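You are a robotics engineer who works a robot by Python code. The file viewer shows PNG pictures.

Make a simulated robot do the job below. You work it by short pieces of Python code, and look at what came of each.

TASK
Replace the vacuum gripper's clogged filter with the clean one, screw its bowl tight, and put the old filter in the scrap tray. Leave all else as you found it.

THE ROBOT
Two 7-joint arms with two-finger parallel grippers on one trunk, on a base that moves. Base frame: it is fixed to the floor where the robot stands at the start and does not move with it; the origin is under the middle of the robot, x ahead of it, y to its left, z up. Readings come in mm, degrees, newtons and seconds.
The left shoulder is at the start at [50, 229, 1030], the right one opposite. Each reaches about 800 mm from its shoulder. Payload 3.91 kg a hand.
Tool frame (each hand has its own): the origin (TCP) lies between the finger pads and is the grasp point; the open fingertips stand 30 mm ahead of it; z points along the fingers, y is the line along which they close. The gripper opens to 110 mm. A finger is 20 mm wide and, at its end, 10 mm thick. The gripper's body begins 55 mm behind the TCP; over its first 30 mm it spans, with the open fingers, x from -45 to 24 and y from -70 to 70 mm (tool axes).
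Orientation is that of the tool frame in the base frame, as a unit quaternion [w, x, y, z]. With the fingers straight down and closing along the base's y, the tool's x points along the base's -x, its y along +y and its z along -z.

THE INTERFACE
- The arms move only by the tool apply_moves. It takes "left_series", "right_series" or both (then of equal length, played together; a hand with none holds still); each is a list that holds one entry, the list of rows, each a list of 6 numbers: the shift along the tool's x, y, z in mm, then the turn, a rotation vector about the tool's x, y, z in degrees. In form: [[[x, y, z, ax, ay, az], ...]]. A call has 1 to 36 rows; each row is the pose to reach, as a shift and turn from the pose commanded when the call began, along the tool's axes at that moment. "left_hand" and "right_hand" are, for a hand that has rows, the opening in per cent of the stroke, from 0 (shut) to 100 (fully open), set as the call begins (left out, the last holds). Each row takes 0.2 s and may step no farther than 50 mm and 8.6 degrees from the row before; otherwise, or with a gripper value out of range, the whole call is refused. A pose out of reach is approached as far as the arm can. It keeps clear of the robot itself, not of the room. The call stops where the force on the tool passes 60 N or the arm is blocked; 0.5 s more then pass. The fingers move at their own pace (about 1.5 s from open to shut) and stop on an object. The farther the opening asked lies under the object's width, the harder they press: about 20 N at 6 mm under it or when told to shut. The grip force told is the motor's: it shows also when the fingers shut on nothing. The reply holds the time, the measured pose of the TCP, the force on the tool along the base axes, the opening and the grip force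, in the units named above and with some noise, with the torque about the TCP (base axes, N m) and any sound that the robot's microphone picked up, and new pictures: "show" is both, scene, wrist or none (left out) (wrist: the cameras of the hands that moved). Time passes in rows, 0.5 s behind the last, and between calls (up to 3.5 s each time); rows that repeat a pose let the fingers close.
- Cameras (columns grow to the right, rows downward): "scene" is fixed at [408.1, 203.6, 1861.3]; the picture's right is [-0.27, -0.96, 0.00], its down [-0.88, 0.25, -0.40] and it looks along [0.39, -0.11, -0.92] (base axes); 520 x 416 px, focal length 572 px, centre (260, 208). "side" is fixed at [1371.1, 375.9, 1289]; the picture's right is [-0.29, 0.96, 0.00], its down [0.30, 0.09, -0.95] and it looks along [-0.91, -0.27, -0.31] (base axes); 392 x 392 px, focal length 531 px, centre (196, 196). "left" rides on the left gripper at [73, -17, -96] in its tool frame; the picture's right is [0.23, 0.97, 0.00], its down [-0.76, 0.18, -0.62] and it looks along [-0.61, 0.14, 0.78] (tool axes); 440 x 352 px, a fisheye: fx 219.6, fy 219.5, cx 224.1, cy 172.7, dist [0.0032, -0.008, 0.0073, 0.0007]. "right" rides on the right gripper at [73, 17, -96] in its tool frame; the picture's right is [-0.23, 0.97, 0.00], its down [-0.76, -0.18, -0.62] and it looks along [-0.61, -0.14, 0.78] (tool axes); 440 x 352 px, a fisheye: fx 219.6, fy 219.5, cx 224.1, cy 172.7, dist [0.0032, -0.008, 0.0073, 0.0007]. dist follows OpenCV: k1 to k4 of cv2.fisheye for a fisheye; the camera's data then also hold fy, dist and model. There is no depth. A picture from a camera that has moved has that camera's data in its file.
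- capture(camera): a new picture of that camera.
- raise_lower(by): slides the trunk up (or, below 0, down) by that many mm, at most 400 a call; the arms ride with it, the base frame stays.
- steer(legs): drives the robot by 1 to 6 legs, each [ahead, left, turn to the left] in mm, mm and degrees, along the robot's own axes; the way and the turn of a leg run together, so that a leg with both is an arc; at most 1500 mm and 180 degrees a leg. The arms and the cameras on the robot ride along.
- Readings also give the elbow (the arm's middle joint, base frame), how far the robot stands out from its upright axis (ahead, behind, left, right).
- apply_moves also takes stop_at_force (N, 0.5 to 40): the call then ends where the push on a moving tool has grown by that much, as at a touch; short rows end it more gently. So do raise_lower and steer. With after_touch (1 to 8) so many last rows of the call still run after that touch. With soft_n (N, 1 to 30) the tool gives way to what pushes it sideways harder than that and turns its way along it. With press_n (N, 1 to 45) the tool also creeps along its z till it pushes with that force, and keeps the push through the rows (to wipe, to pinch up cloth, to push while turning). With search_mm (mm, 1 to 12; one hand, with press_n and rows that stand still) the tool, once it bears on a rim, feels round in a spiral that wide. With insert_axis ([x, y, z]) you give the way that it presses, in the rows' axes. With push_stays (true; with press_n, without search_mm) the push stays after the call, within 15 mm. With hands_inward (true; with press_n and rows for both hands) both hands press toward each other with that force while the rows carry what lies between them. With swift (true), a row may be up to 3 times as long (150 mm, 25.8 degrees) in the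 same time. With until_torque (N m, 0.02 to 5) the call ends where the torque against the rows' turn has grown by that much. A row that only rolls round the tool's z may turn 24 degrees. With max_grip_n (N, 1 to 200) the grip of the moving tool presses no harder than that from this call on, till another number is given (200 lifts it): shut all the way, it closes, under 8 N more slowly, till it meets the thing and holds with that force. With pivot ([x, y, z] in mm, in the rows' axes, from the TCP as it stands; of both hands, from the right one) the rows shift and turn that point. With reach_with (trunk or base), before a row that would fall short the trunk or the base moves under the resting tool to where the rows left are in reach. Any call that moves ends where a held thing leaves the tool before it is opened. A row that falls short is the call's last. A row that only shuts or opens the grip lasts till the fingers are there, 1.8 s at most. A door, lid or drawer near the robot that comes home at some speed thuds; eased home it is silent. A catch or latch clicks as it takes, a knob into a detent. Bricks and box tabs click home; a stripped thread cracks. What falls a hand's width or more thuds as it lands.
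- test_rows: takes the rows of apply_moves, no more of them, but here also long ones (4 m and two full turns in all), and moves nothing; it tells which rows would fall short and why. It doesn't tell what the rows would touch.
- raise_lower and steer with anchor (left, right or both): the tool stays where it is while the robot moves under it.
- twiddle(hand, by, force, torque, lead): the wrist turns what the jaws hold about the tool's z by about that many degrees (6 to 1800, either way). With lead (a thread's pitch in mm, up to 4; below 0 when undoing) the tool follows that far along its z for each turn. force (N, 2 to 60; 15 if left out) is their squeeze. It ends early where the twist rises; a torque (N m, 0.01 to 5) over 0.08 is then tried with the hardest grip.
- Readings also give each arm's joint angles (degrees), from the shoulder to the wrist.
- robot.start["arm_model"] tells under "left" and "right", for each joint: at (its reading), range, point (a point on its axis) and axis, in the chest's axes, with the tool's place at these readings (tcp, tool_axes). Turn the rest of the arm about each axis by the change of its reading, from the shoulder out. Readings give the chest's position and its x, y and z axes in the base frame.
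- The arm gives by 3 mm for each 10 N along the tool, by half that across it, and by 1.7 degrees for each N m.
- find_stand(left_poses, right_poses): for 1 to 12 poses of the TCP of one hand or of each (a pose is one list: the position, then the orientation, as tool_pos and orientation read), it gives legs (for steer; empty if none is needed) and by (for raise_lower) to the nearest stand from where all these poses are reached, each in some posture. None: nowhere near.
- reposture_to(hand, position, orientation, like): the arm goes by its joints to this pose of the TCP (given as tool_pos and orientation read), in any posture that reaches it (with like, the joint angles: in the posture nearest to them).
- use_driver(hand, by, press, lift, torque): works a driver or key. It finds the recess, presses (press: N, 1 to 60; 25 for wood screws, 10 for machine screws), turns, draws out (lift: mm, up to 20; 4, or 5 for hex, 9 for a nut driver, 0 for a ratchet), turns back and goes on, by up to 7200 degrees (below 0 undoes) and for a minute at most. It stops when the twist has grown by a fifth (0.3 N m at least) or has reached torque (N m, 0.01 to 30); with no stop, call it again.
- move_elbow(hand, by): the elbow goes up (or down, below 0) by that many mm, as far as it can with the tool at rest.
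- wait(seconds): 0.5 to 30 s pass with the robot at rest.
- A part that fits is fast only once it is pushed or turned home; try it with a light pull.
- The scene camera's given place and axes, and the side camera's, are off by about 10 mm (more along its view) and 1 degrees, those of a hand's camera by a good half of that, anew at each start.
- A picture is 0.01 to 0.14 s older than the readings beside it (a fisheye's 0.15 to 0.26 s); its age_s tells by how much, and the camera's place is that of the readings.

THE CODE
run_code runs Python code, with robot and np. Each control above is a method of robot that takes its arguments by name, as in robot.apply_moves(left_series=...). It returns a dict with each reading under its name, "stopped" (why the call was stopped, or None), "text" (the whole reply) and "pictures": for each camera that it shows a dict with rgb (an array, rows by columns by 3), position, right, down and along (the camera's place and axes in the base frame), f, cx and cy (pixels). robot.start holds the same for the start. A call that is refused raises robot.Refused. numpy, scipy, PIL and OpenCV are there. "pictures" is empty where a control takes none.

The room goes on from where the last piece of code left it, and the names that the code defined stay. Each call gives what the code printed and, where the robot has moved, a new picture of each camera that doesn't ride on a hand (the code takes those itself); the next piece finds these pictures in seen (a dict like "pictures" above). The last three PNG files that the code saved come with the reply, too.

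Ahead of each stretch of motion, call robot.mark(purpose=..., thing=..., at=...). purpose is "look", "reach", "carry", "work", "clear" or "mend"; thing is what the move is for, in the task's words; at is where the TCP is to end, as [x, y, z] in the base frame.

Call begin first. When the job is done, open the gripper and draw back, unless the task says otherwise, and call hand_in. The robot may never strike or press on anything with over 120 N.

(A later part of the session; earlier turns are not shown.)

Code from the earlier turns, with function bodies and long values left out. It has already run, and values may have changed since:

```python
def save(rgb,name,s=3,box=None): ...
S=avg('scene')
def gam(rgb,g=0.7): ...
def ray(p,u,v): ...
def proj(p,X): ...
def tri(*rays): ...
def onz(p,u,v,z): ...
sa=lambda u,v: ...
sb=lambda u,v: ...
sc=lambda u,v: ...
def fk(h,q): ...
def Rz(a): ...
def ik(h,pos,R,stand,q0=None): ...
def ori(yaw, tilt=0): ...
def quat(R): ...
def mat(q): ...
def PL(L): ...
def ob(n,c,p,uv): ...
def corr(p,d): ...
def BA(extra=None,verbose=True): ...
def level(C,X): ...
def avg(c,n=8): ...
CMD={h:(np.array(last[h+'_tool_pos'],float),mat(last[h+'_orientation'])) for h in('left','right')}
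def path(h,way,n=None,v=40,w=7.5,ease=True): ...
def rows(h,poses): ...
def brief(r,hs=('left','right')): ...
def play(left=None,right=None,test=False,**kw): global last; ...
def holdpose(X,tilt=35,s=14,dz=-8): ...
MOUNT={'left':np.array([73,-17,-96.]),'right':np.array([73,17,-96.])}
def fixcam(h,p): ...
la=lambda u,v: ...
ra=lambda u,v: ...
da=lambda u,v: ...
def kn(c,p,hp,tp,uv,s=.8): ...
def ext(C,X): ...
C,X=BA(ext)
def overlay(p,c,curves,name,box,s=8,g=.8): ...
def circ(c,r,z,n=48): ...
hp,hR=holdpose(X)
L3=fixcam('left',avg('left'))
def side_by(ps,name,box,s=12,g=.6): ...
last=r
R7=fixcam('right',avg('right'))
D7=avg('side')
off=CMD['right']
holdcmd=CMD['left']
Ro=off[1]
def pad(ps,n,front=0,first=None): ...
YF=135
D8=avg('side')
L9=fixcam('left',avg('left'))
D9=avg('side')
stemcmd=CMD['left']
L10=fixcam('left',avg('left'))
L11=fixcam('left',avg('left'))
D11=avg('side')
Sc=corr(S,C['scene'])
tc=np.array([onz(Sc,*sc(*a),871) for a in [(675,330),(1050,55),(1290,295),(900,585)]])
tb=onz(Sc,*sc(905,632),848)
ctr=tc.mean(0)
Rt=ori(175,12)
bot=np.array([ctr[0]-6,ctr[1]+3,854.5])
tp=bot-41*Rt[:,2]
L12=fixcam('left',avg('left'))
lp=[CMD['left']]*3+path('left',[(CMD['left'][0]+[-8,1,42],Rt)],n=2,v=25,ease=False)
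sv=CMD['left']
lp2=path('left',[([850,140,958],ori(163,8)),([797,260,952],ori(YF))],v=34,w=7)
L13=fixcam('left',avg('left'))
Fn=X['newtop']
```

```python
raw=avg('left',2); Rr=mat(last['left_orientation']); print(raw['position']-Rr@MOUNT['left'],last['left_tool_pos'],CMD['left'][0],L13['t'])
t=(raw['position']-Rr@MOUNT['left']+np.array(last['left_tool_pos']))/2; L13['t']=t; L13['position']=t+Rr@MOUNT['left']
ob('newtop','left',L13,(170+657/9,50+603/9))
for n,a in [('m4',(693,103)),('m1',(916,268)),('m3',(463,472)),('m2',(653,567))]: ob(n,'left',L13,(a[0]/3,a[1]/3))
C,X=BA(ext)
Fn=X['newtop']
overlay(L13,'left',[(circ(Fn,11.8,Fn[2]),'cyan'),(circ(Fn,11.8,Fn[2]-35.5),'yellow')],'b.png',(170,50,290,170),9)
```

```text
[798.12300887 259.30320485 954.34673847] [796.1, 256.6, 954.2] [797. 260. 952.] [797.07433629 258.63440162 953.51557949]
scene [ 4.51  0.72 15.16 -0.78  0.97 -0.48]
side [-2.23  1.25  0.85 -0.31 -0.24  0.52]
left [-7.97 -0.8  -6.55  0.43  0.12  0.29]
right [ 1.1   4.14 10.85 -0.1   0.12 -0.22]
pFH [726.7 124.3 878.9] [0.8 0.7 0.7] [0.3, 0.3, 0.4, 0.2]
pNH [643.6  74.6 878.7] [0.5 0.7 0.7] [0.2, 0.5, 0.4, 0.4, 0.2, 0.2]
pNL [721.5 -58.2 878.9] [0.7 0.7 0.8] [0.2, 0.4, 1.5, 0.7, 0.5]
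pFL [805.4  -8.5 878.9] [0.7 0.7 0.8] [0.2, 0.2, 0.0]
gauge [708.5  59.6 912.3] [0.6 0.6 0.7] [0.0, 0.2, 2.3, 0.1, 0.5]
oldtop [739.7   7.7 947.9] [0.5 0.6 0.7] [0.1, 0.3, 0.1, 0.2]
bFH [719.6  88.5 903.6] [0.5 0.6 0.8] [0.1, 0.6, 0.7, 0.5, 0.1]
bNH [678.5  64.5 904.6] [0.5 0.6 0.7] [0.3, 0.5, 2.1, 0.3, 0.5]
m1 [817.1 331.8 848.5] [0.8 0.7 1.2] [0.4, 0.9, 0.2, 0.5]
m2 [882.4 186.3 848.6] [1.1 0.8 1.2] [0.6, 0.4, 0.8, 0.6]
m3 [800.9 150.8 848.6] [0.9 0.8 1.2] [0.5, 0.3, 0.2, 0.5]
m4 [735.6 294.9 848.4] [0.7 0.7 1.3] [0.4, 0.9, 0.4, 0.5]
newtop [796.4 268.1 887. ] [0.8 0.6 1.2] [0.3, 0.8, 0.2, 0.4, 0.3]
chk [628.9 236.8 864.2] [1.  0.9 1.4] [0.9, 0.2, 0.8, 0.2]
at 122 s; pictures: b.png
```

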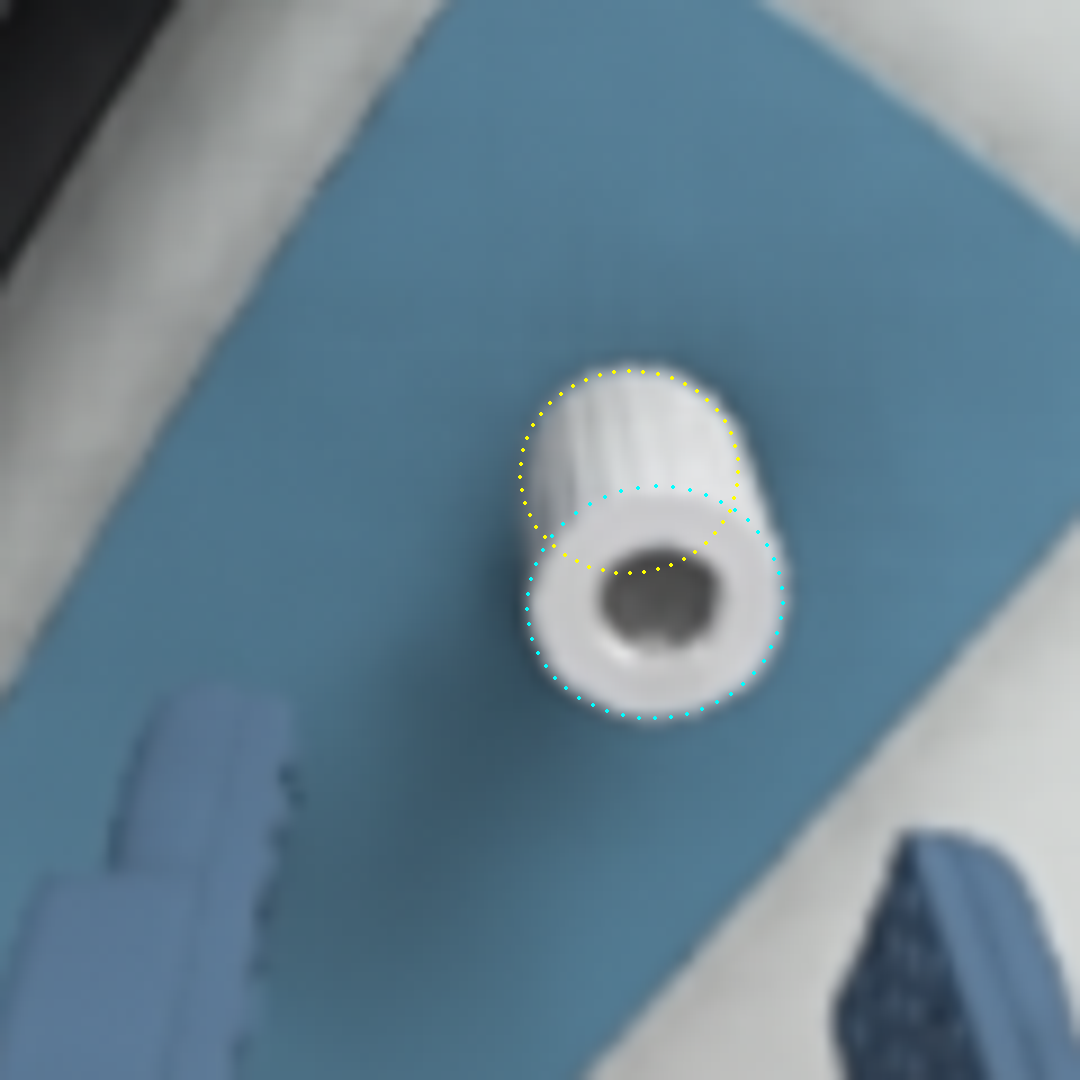

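```python
o=(L13['t']-CMD['left'][0])*0.75
tg=np.array([Fn[0],Fn[1],892.5])-o
robot.mark(purpose='reach',thing="clean filter",at=[796,268,892])
lp=path('left',[(tg+[0,0,32],ori(YF)),(tg,ori(YF))],n=5,v=20)
r=play(lp,None)
L14=fixcam('left',avg('left')); side_by([L9,L14],'b.png',(180,90,290,200),7,.8)
```

```text
t 123.1 stopped None
left [796.1, 268.5, 890.3] cmd [796.3 269.6 890.8] yaw 135.0 z [ 0.003 -0.003 -1.   ] F [0.7, 0.4, 0.6] M [0.02, 0.0, -0.04] w 46.5 g 0.0 q [82.9, 37.2, -90.5, 63.4, 87.2, -83.1, -20.8]
right [692.2, -216.0, 1037.6] cmd [ 690. -215. 1035.] yaw -150.6 z [ 0.002 -0.014 -1.   ] F [0.0, -0.2, -0.1] M [0.02, 0.01, 0.0] w 41.3 g 19.6 q [96.2, 44.0, -84.1, 100.6, -84.1, 99.9, -150.1]
  > left joints allow a turn about the tool's z of: [150.0, -190.0]
at 123 s; pictures: scene, side, b.png
```

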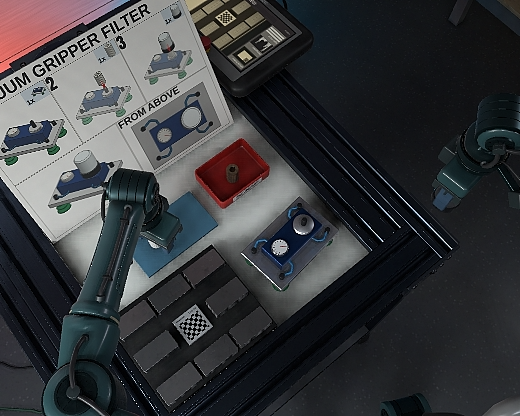

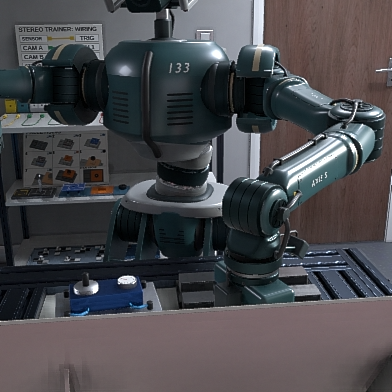

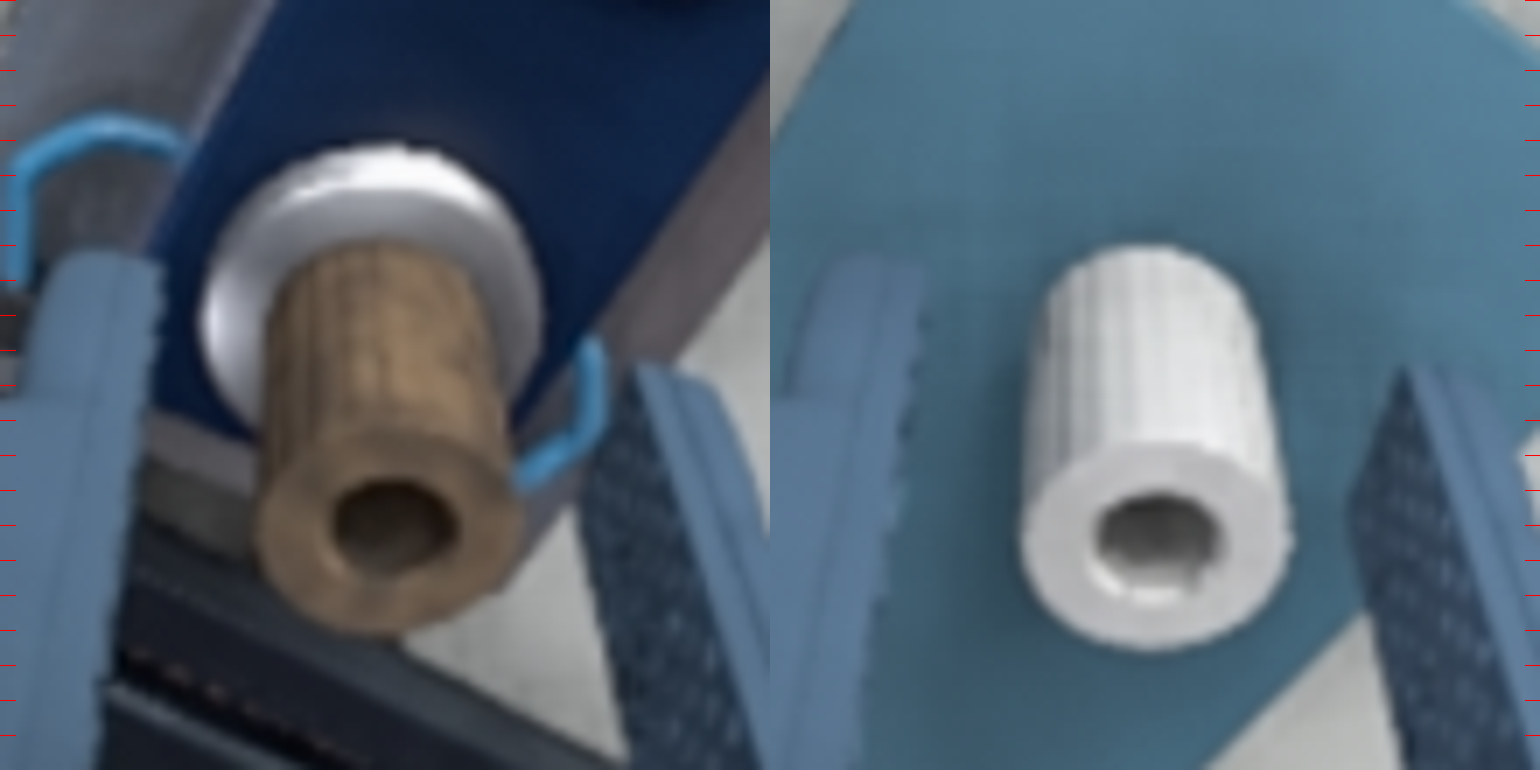

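```python
r=play([CMD['left']]*2,None,left_hand=0,max_grip_n=15)
robot.mark(purpose='carry',thing="clean filter to the stem",at=[740,8,981])
p0=CMD['left'][0]; Rs=stemcmd[1]
lp=path('left',[(p0+[-2,-6,35],Rs),([782,205,972],Rs),([748,45,997],Rs),(stemcmd[0]+[0,0,39],Rs),(stemcmd[0]+[0,0,28],Rs)],v=30)
r=play(lp,None)
L15=fixcam('left',avg('left')); D15=avg('side')
side_by([L11,L15],'b.png',(180,90,290,200),7,.8); side_by([D11,D15],'a.png',(60,235,115,305),13)
```

```text
t 124.5 stopped None
left [796.1, 268.7, 890.3] cmd [796.3 269.6 890.8] yaw 135.0 z [ 0.003 -0.003 -1.   ] F [0.0, 0.6, -0.1] M [-0.01, -0.05, -0.02] w 23.6 g 13.5 q [82.9, 37.2, -90.5, 63.4, 87.2, -83.0, -20.8]
right [692.2, -216.0, 1037.5] cmd [ 690. -215. 1035.] yaw -150.6 z [ 0.002 -0.014 -1.   ] F [-0.1, 0.4, -0.5] M [0.01, 0.04, -0.03] w 41.3 g 19.5 q [96.2, 44.0, -84.1, 100.6, -84.1, 99.9, -150.1]
  > left joints allow a turn about the tool's z of: [150.0, -190.0]
t 127.5 stopped None
left [740.0, 6.4, 982.8] cmd [739.6   8.2 981.7] yaw 135.0 z [ 0.004  0.    -1.   ] F [0.5, 1.0, -0.3] M [0.03, 0.0, 0.01] w 23.1 g 13.5 q [91.3, 13.4, -88.3, 74.9, 90.5, -92.2, 14.4]
right [692.2, -215.9, 1037.5] cmd [ 690. -215. 1035.] yaw -150.6 z [ 0.002 -0.014 -1.   ] F [0.5, 0.0, -0.4] M [-0.03, 0.02, 0.02] w 41.3 g 19.5 q [95.9, 44.1, -84.2, 100.8, -84.4, 99.5, -150.1]
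  > left joints allow a turn about the tool's z of: [180.0, -160.0]
at 128 s; pictures: scene, side, b.png, a.png
```

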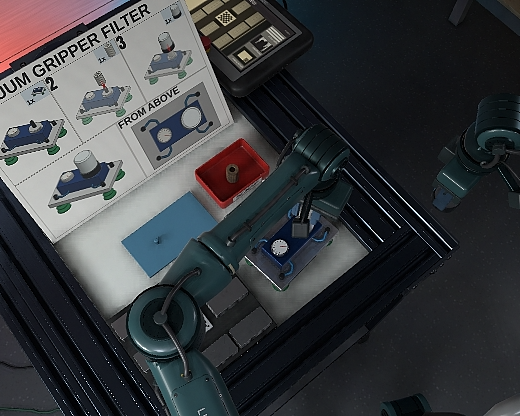

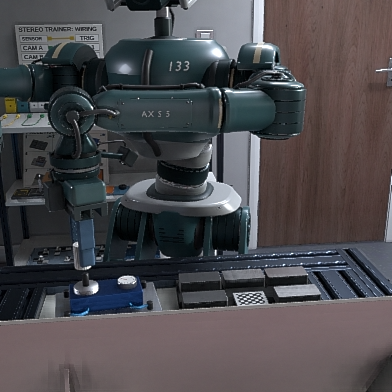

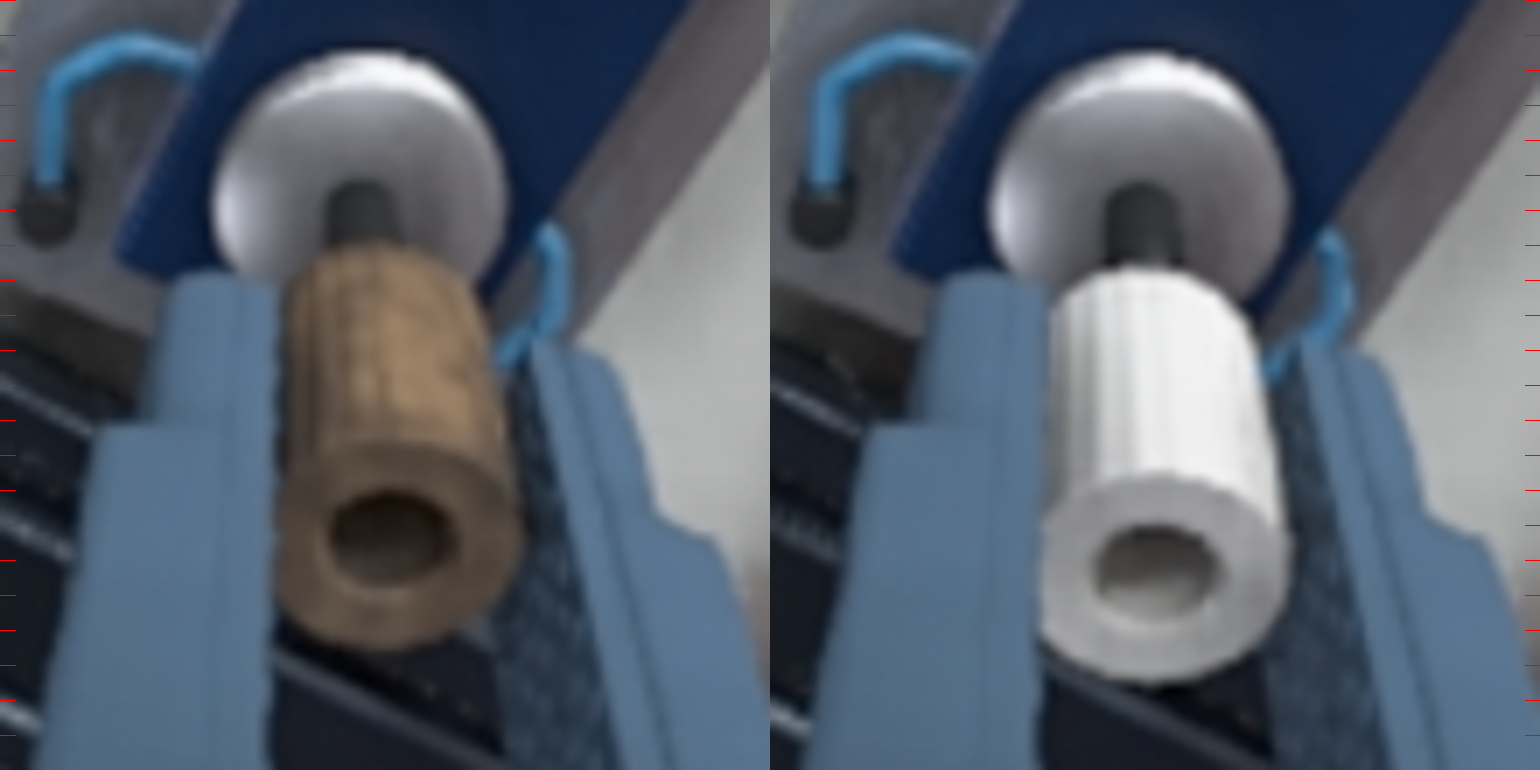

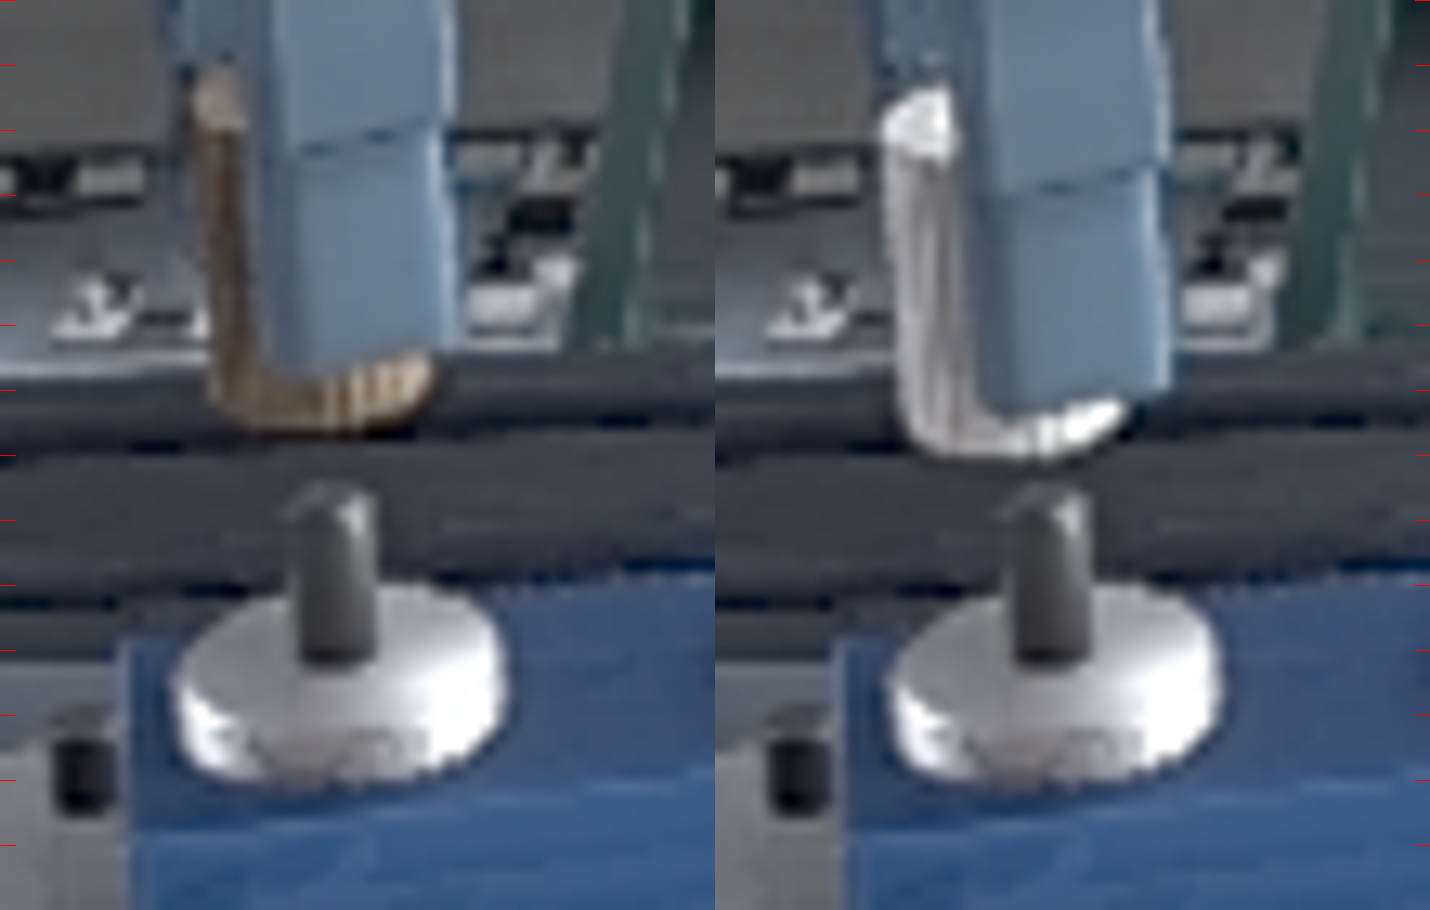

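```python
S15=avg('scene'); side_by([S,S15],'c.png',(112,180,228,290),6,.8)
robot.mark(purpose='carry',thing="clean filter onto the stem",at=[739,9,949])
p0=CMD['left'][0]; q=p0+[-1.3,2.9,0]
lp=[(q+[0,0,-d],Rs) for d in (2,6,10,14,18,22,26,29,32,34)]
r=play(lp,None,stop_at_force=6)
L16=fixcam('left',avg('left')); D16=avg('side')
side_by([L10,L16],'b.png',(180,90,290,200),7,.8); side_by([D9,D16],'a.png',(60,235,115,305),13)
```

```text
t 130.3 stopped stopped in row 10 (left hand): the force on the tool changed by as much as was asked; the commanded pose now lies on the row's line, as far along as the tool got
left [738.1, 8.8, 950.7] cmd [738.1   8.8 950.7] yaw 135.0 z [ 0.002 -0.001 -1.   ] F [0.1, 0.1, 0.9] M [-0.03, 0.0, -0.04] w 23.1 g 13.2 q [88.2, 13.9, -89.4, 75.6, 88.1, -89.6, 14.6]
right [692.1, -216.0, 1037.5] cmd [ 690. -215. 1035.] yaw -150.6 z [ 0.002 -0.014 -1.   ] F [-0.3, 0.4, 0.0] M [0.03, -0.01, 0.0] w 41.3 g 19.4 q [95.9, 44.1, -84.2, 100.8, -84.3, 99.5, -150.1]
  > left joints allow a turn about the tool's z of: [180.0, -160.0]
  > stopped in row 10 (left hand): the force on the tool changed by as much as was asked; the commanded pose now lies on the row's line, as far along as the tool got
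at 130 s; pictures: scene, side, c.png, b.png, a.png
```

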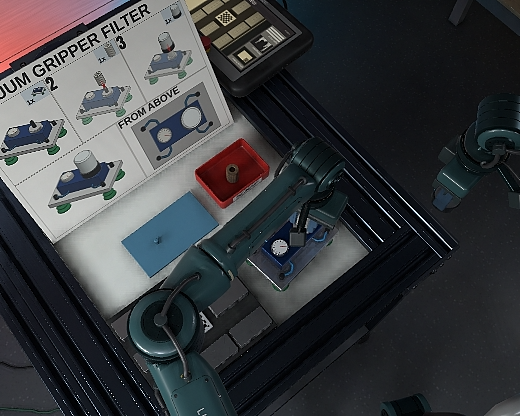

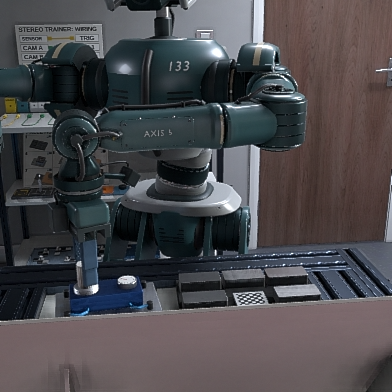

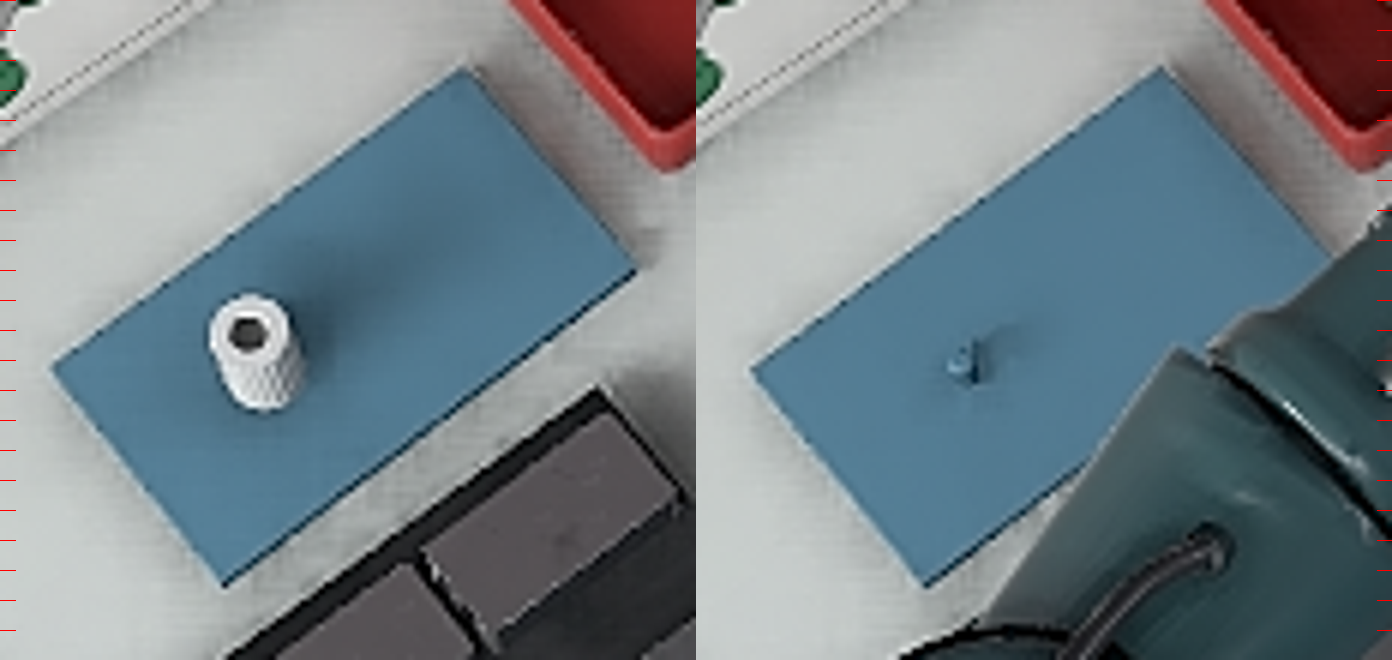

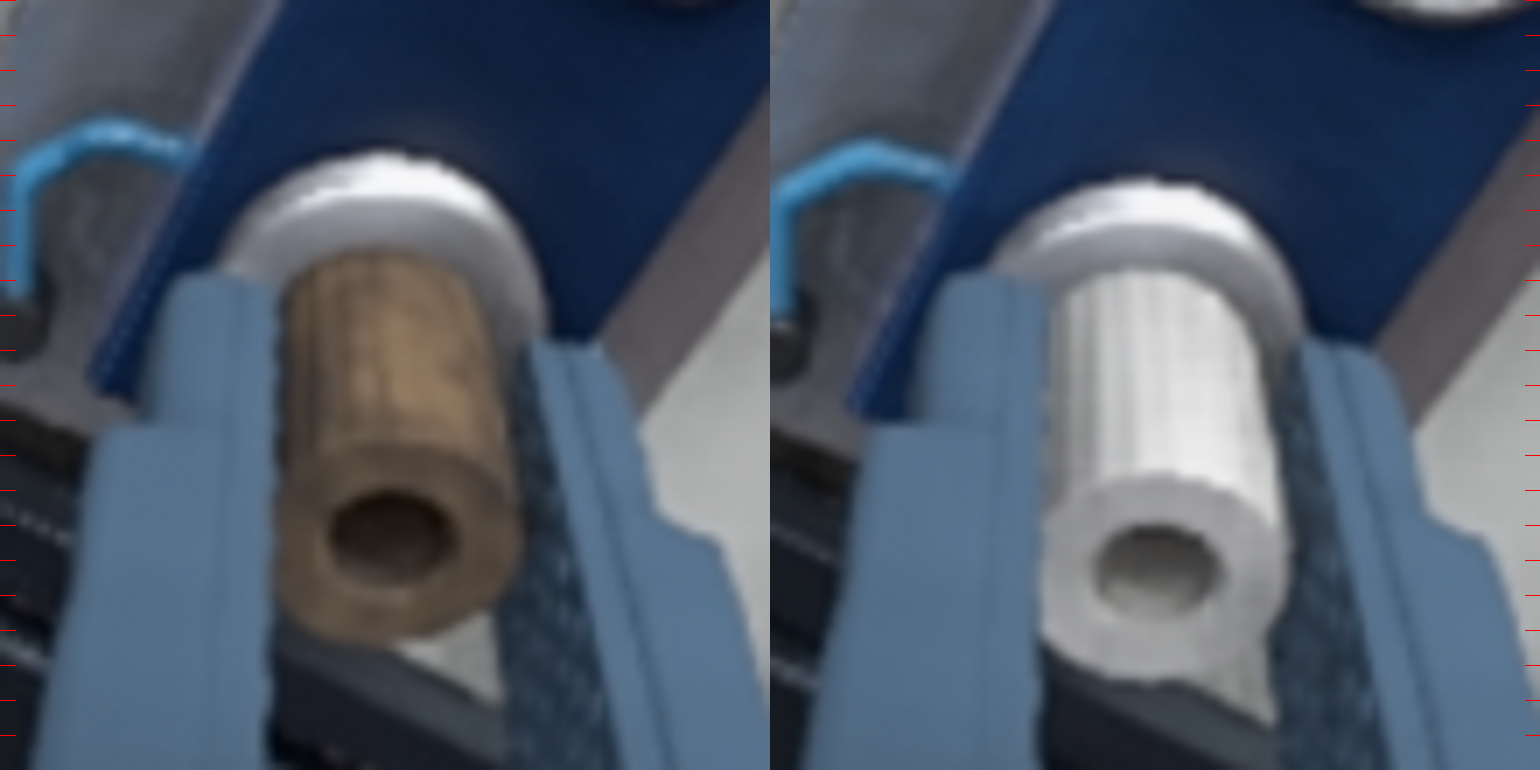

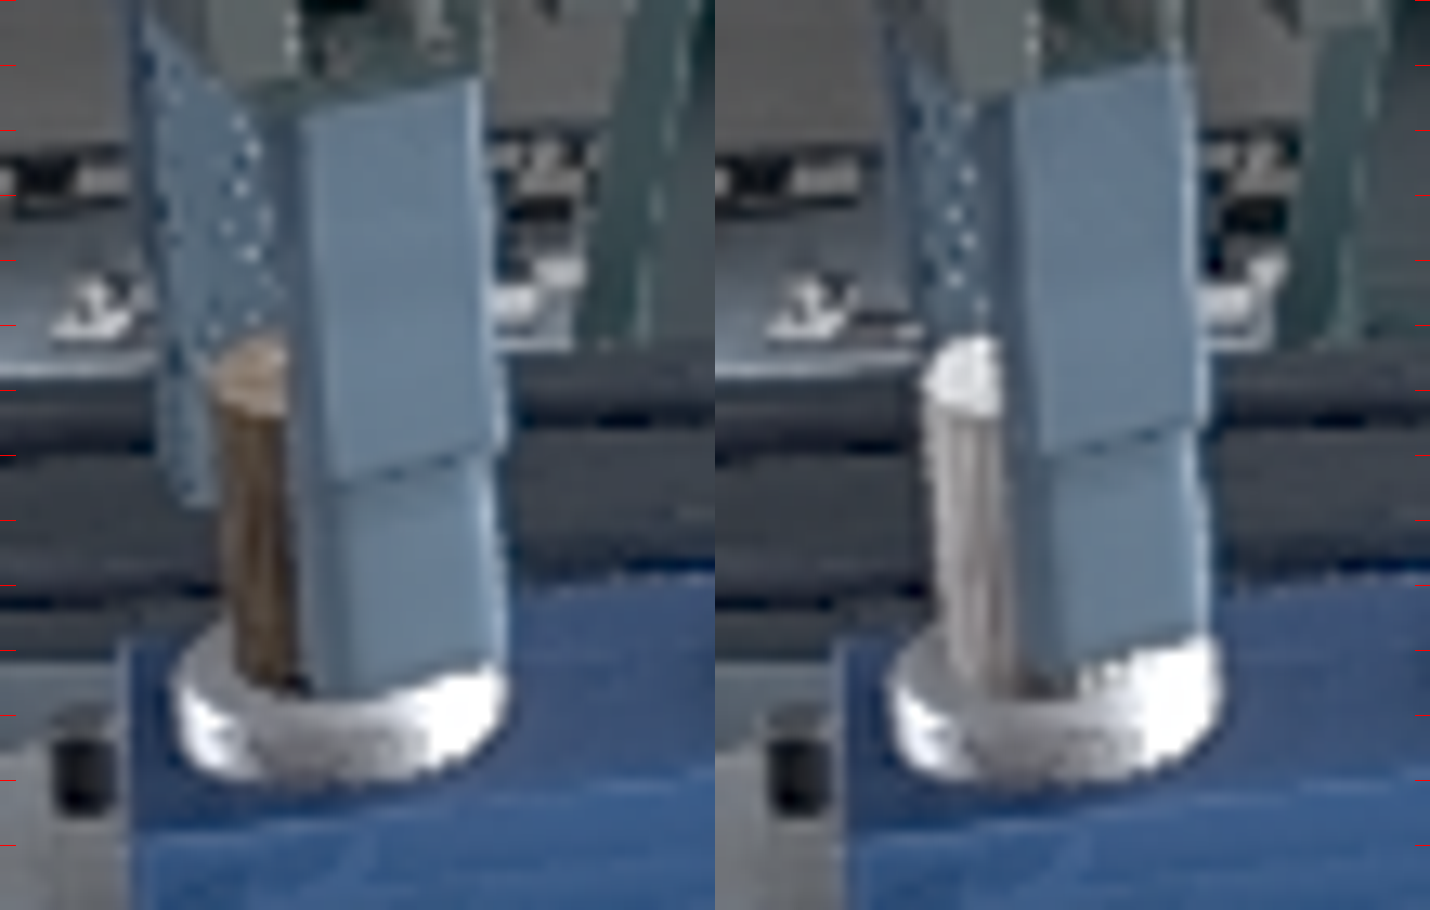

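```python
CMD['left']=(np.array([q[0],q[1],950.5]),Rs)
p0=CMD['left'][0]
lp=[CMD['left']]*3+path('left',[(p0+[-2,3,22],Rs),([700,72,972],ori(127,18)),(holdcmd[0]-35*hR[:,2]+[0,0,6],holdcmd[1]),holdcmd],v=24,w=6)
rp=[CMD['right']]*7+path('right',[(off[0]+[-2,-30,68],Ro),(off[0]+[0,0,56],Ro)],v=34)
n=max(len(lp),len(rp)); lp=pad(lp,n); rp=pad(rp,n)
for a,b in zip(lp,rp): print(a[0].round(),b[0].round(),np.linalg.norm((a[0]-b[0])[:2]).round(), np.linalg.norm((a[0]-70*a[1][:,2]-b[0])[:2]).round())
play(lp,rp,test=True)
```

```text
[738.  11. 950.] [ 690. -215. 1035.] 231.0 231.0
[738.  11. 950.] [ 690. -215. 1035.] 231.0 231.0
[738.  11. 950.] [ 690. -215. 1035.] 231.0 231.0
[737.  13. 962.] [ 690. -215. 1035.] 232.0 232.0
[731.  22. 972.] [ 690. -215. 1035.] 241.0 243.0
[721.  39. 972.] [ 690. -215. 1035.] 256.0 262.0
[711.  55. 972.] [ 690. -215. 1035.] 271.0 283.0
[700.  72. 972.] [ 694. -200. 1035.] 272.0 289.0
[692.  86. 959.] [ 701. -171. 1035.] 257.0 281.0
[684. 101. 947.] [ 708. -141. 1034.] 243.0 273.0
[677. 116. 934.] [ 715. -112. 1034.] 231.0 267.0
[678. 114. 916.] [ 722.  -82. 1034.] 200.0 239.0
[682. 106. 902.] [ 729.  -52. 1033.] 165.0 205.0
[684. 103. 895.] [ 736.  -23. 1033.] 136.0 176.0
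[684. 103. 895.] [ 738.   -2. 1025.] 117.0 158.0
[684. 103. 895.] [ 738.    8. 1021.] 109.0 149.0
every row is in reach
at 130 s; pictures: scene, side
```

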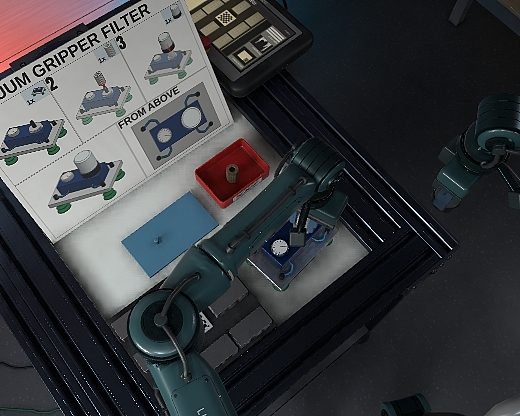

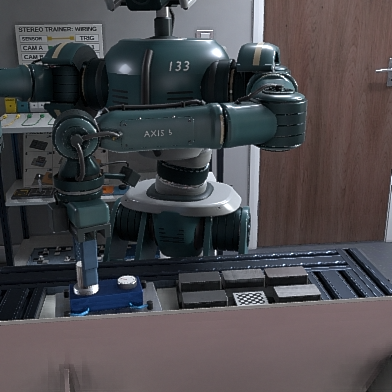

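```python
robot.mark(purpose='carry',thing="bowl back over the clean filter; left hand to the plate",at=[738,8,1021])
r=play(lp,rp,left_hand=100,max_grip_n=200)
L17=fixcam('left',avg('left')); D17=avg('side'); R17=fixcam('right',avg('right'))
side_by([L3,L17],'b.png',(130,100,330,240),4,.8); side_by([D8,D17],'a.png',(55,205,120,305),11); save(gam(R17['rgb']),'c.png',6,(130,50,330,220))
```

```text
t 134.9 stopped None
left [684.2, 103.6, 895.0] cmd [684.3 102.9 895.1] yaw 120.2 z [ 0.292 -0.495 -0.818] F [-0.2, -0.2, 0.7] M [0.0, 0.01, 0.02] w 109.3 g 0.1 q [70.3, 52.9, -84.6, 111.3, 77.3, -49.7, -4.1]
right [740.7, 6.9, 1022.1] cmd [ 738.2    8.1 1021.2] yaw -150.6 z [ 0.002 -0.014 -1.   ] F [0.5, 0.2, -0.7] M [-0.03, -0.03, 0.0] w 41.3 g 19.8 q [95.2, 2.7, -86.0, 64.2, -87.6, 96.8, -145.7]
  > left joints allow a turn about the tool's z of: [170.0, -180.0]
  > right joints allow a turn about the tool's z of: [320.0, -20.0]
at 135 s; pictures: scene, side, b.png, a.png, c.png
```

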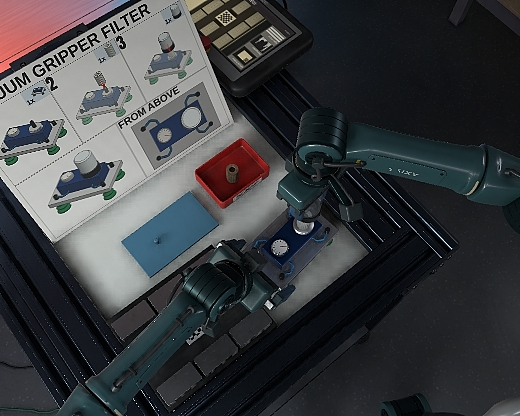

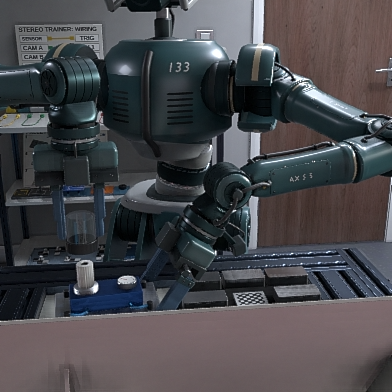

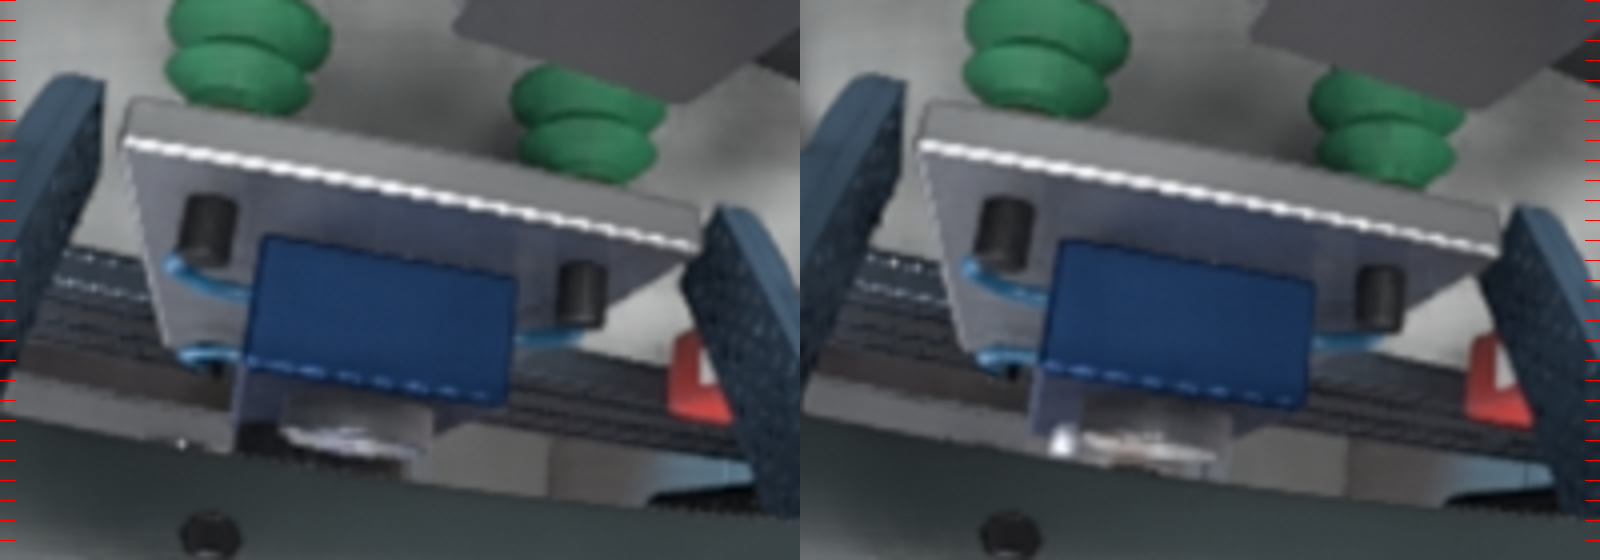

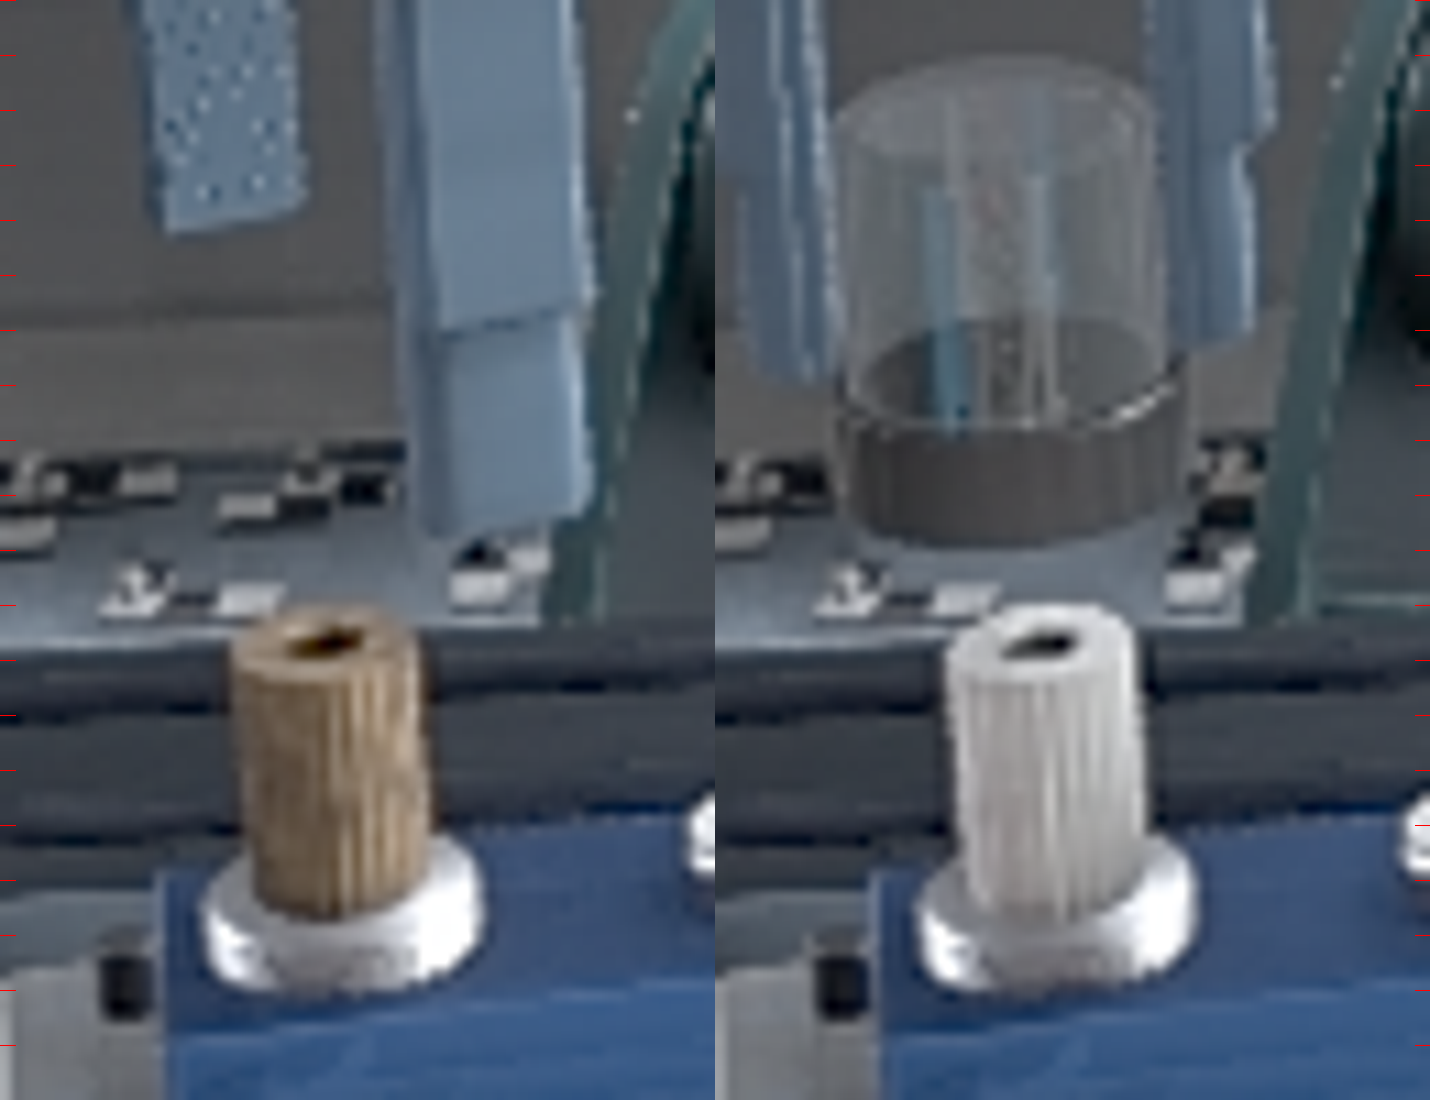

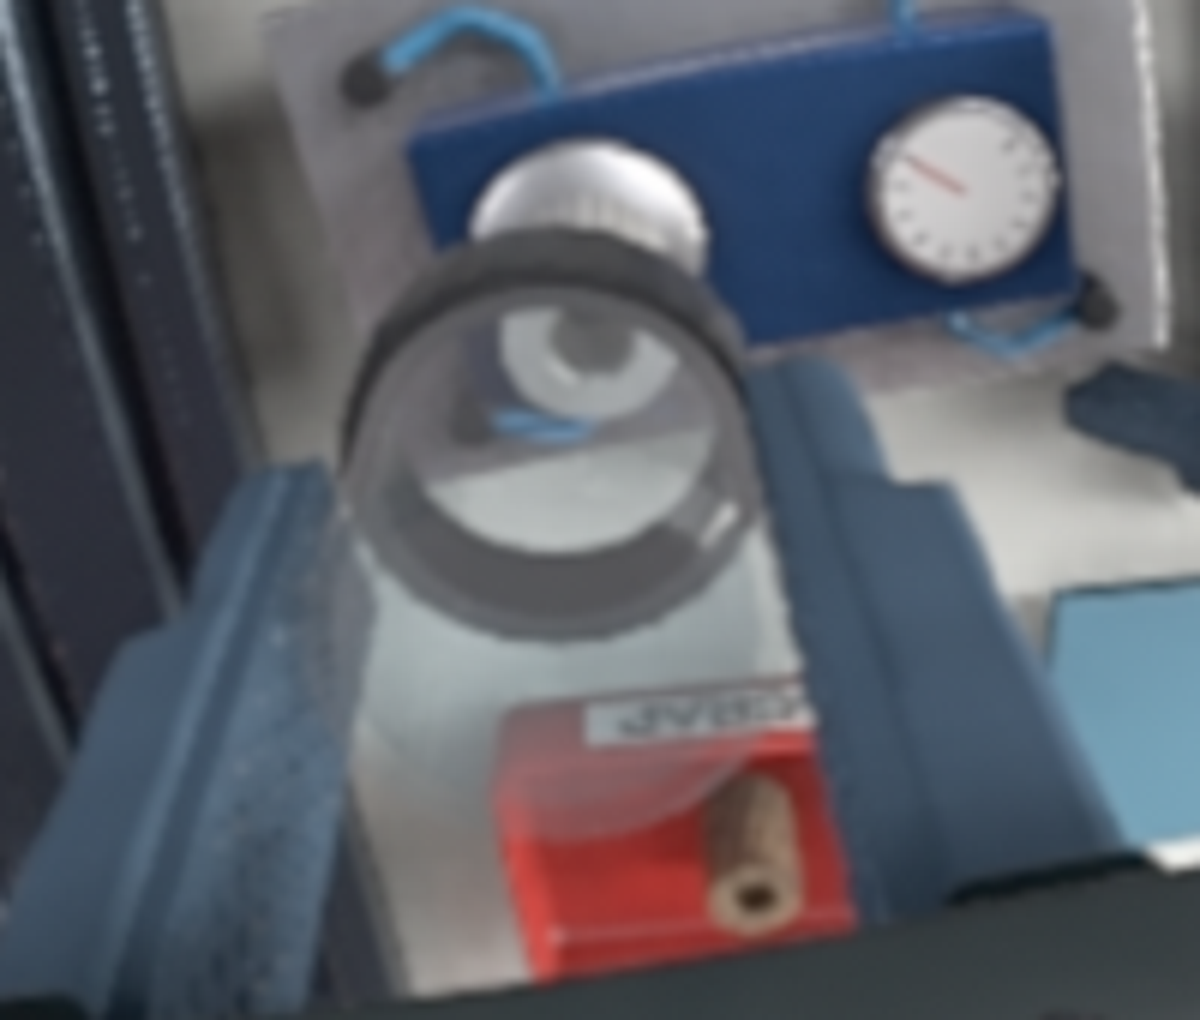

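```python
robot.mark(purpose='carry',thing="bowl down over the clean filter",at=[738,8,965])
rp=path('right',[(off[0],Ro)],n=7,v=12)
r=play([CMD['left']]*len(rp),rp,left_hand=0)
D18=avg('side'); R18=fixcam('right',avg('right'))
side_by([R7,R18],'b.png',(165,65,325,200),5,.7); side_by([D7,D18],'a.png',(60,235,120,310),12)
```

```text
t 136.6 stopped None
left [683.7, 103.2, 895.1] cmd [684.3 102.9 895.1] yaw 120.3 z [ 0.289 -0.496 -0.819] F [-0.7, -0.3, 0.1] M [-0.02, 0.05, 0.0] w 99.9 g 20.0 q [70.3, 52.9, -84.6, 111.4, 77.4, -49.7, -4.1]
right [737.7, 8.6, 966.0] cmd [738.2   8.1 965.2] yaw -150.5 z [ 0.002 -0.014 -1.   ] F [0.2, 0.0, 0.1] M [-0.03, 0.03, 0.0] w 41.3 g 19.5 q [90.1, 3.3, -88.9, 65.7, -90.7, 91.7, -145.0]
  > left joints allow a turn about the tool's z of: [170.0, -180.0]
  > right joints allow a turn about the tool's z of: [310.0, -20.0]
at 137 s; pictures: scene, side, b.png, a.png
```

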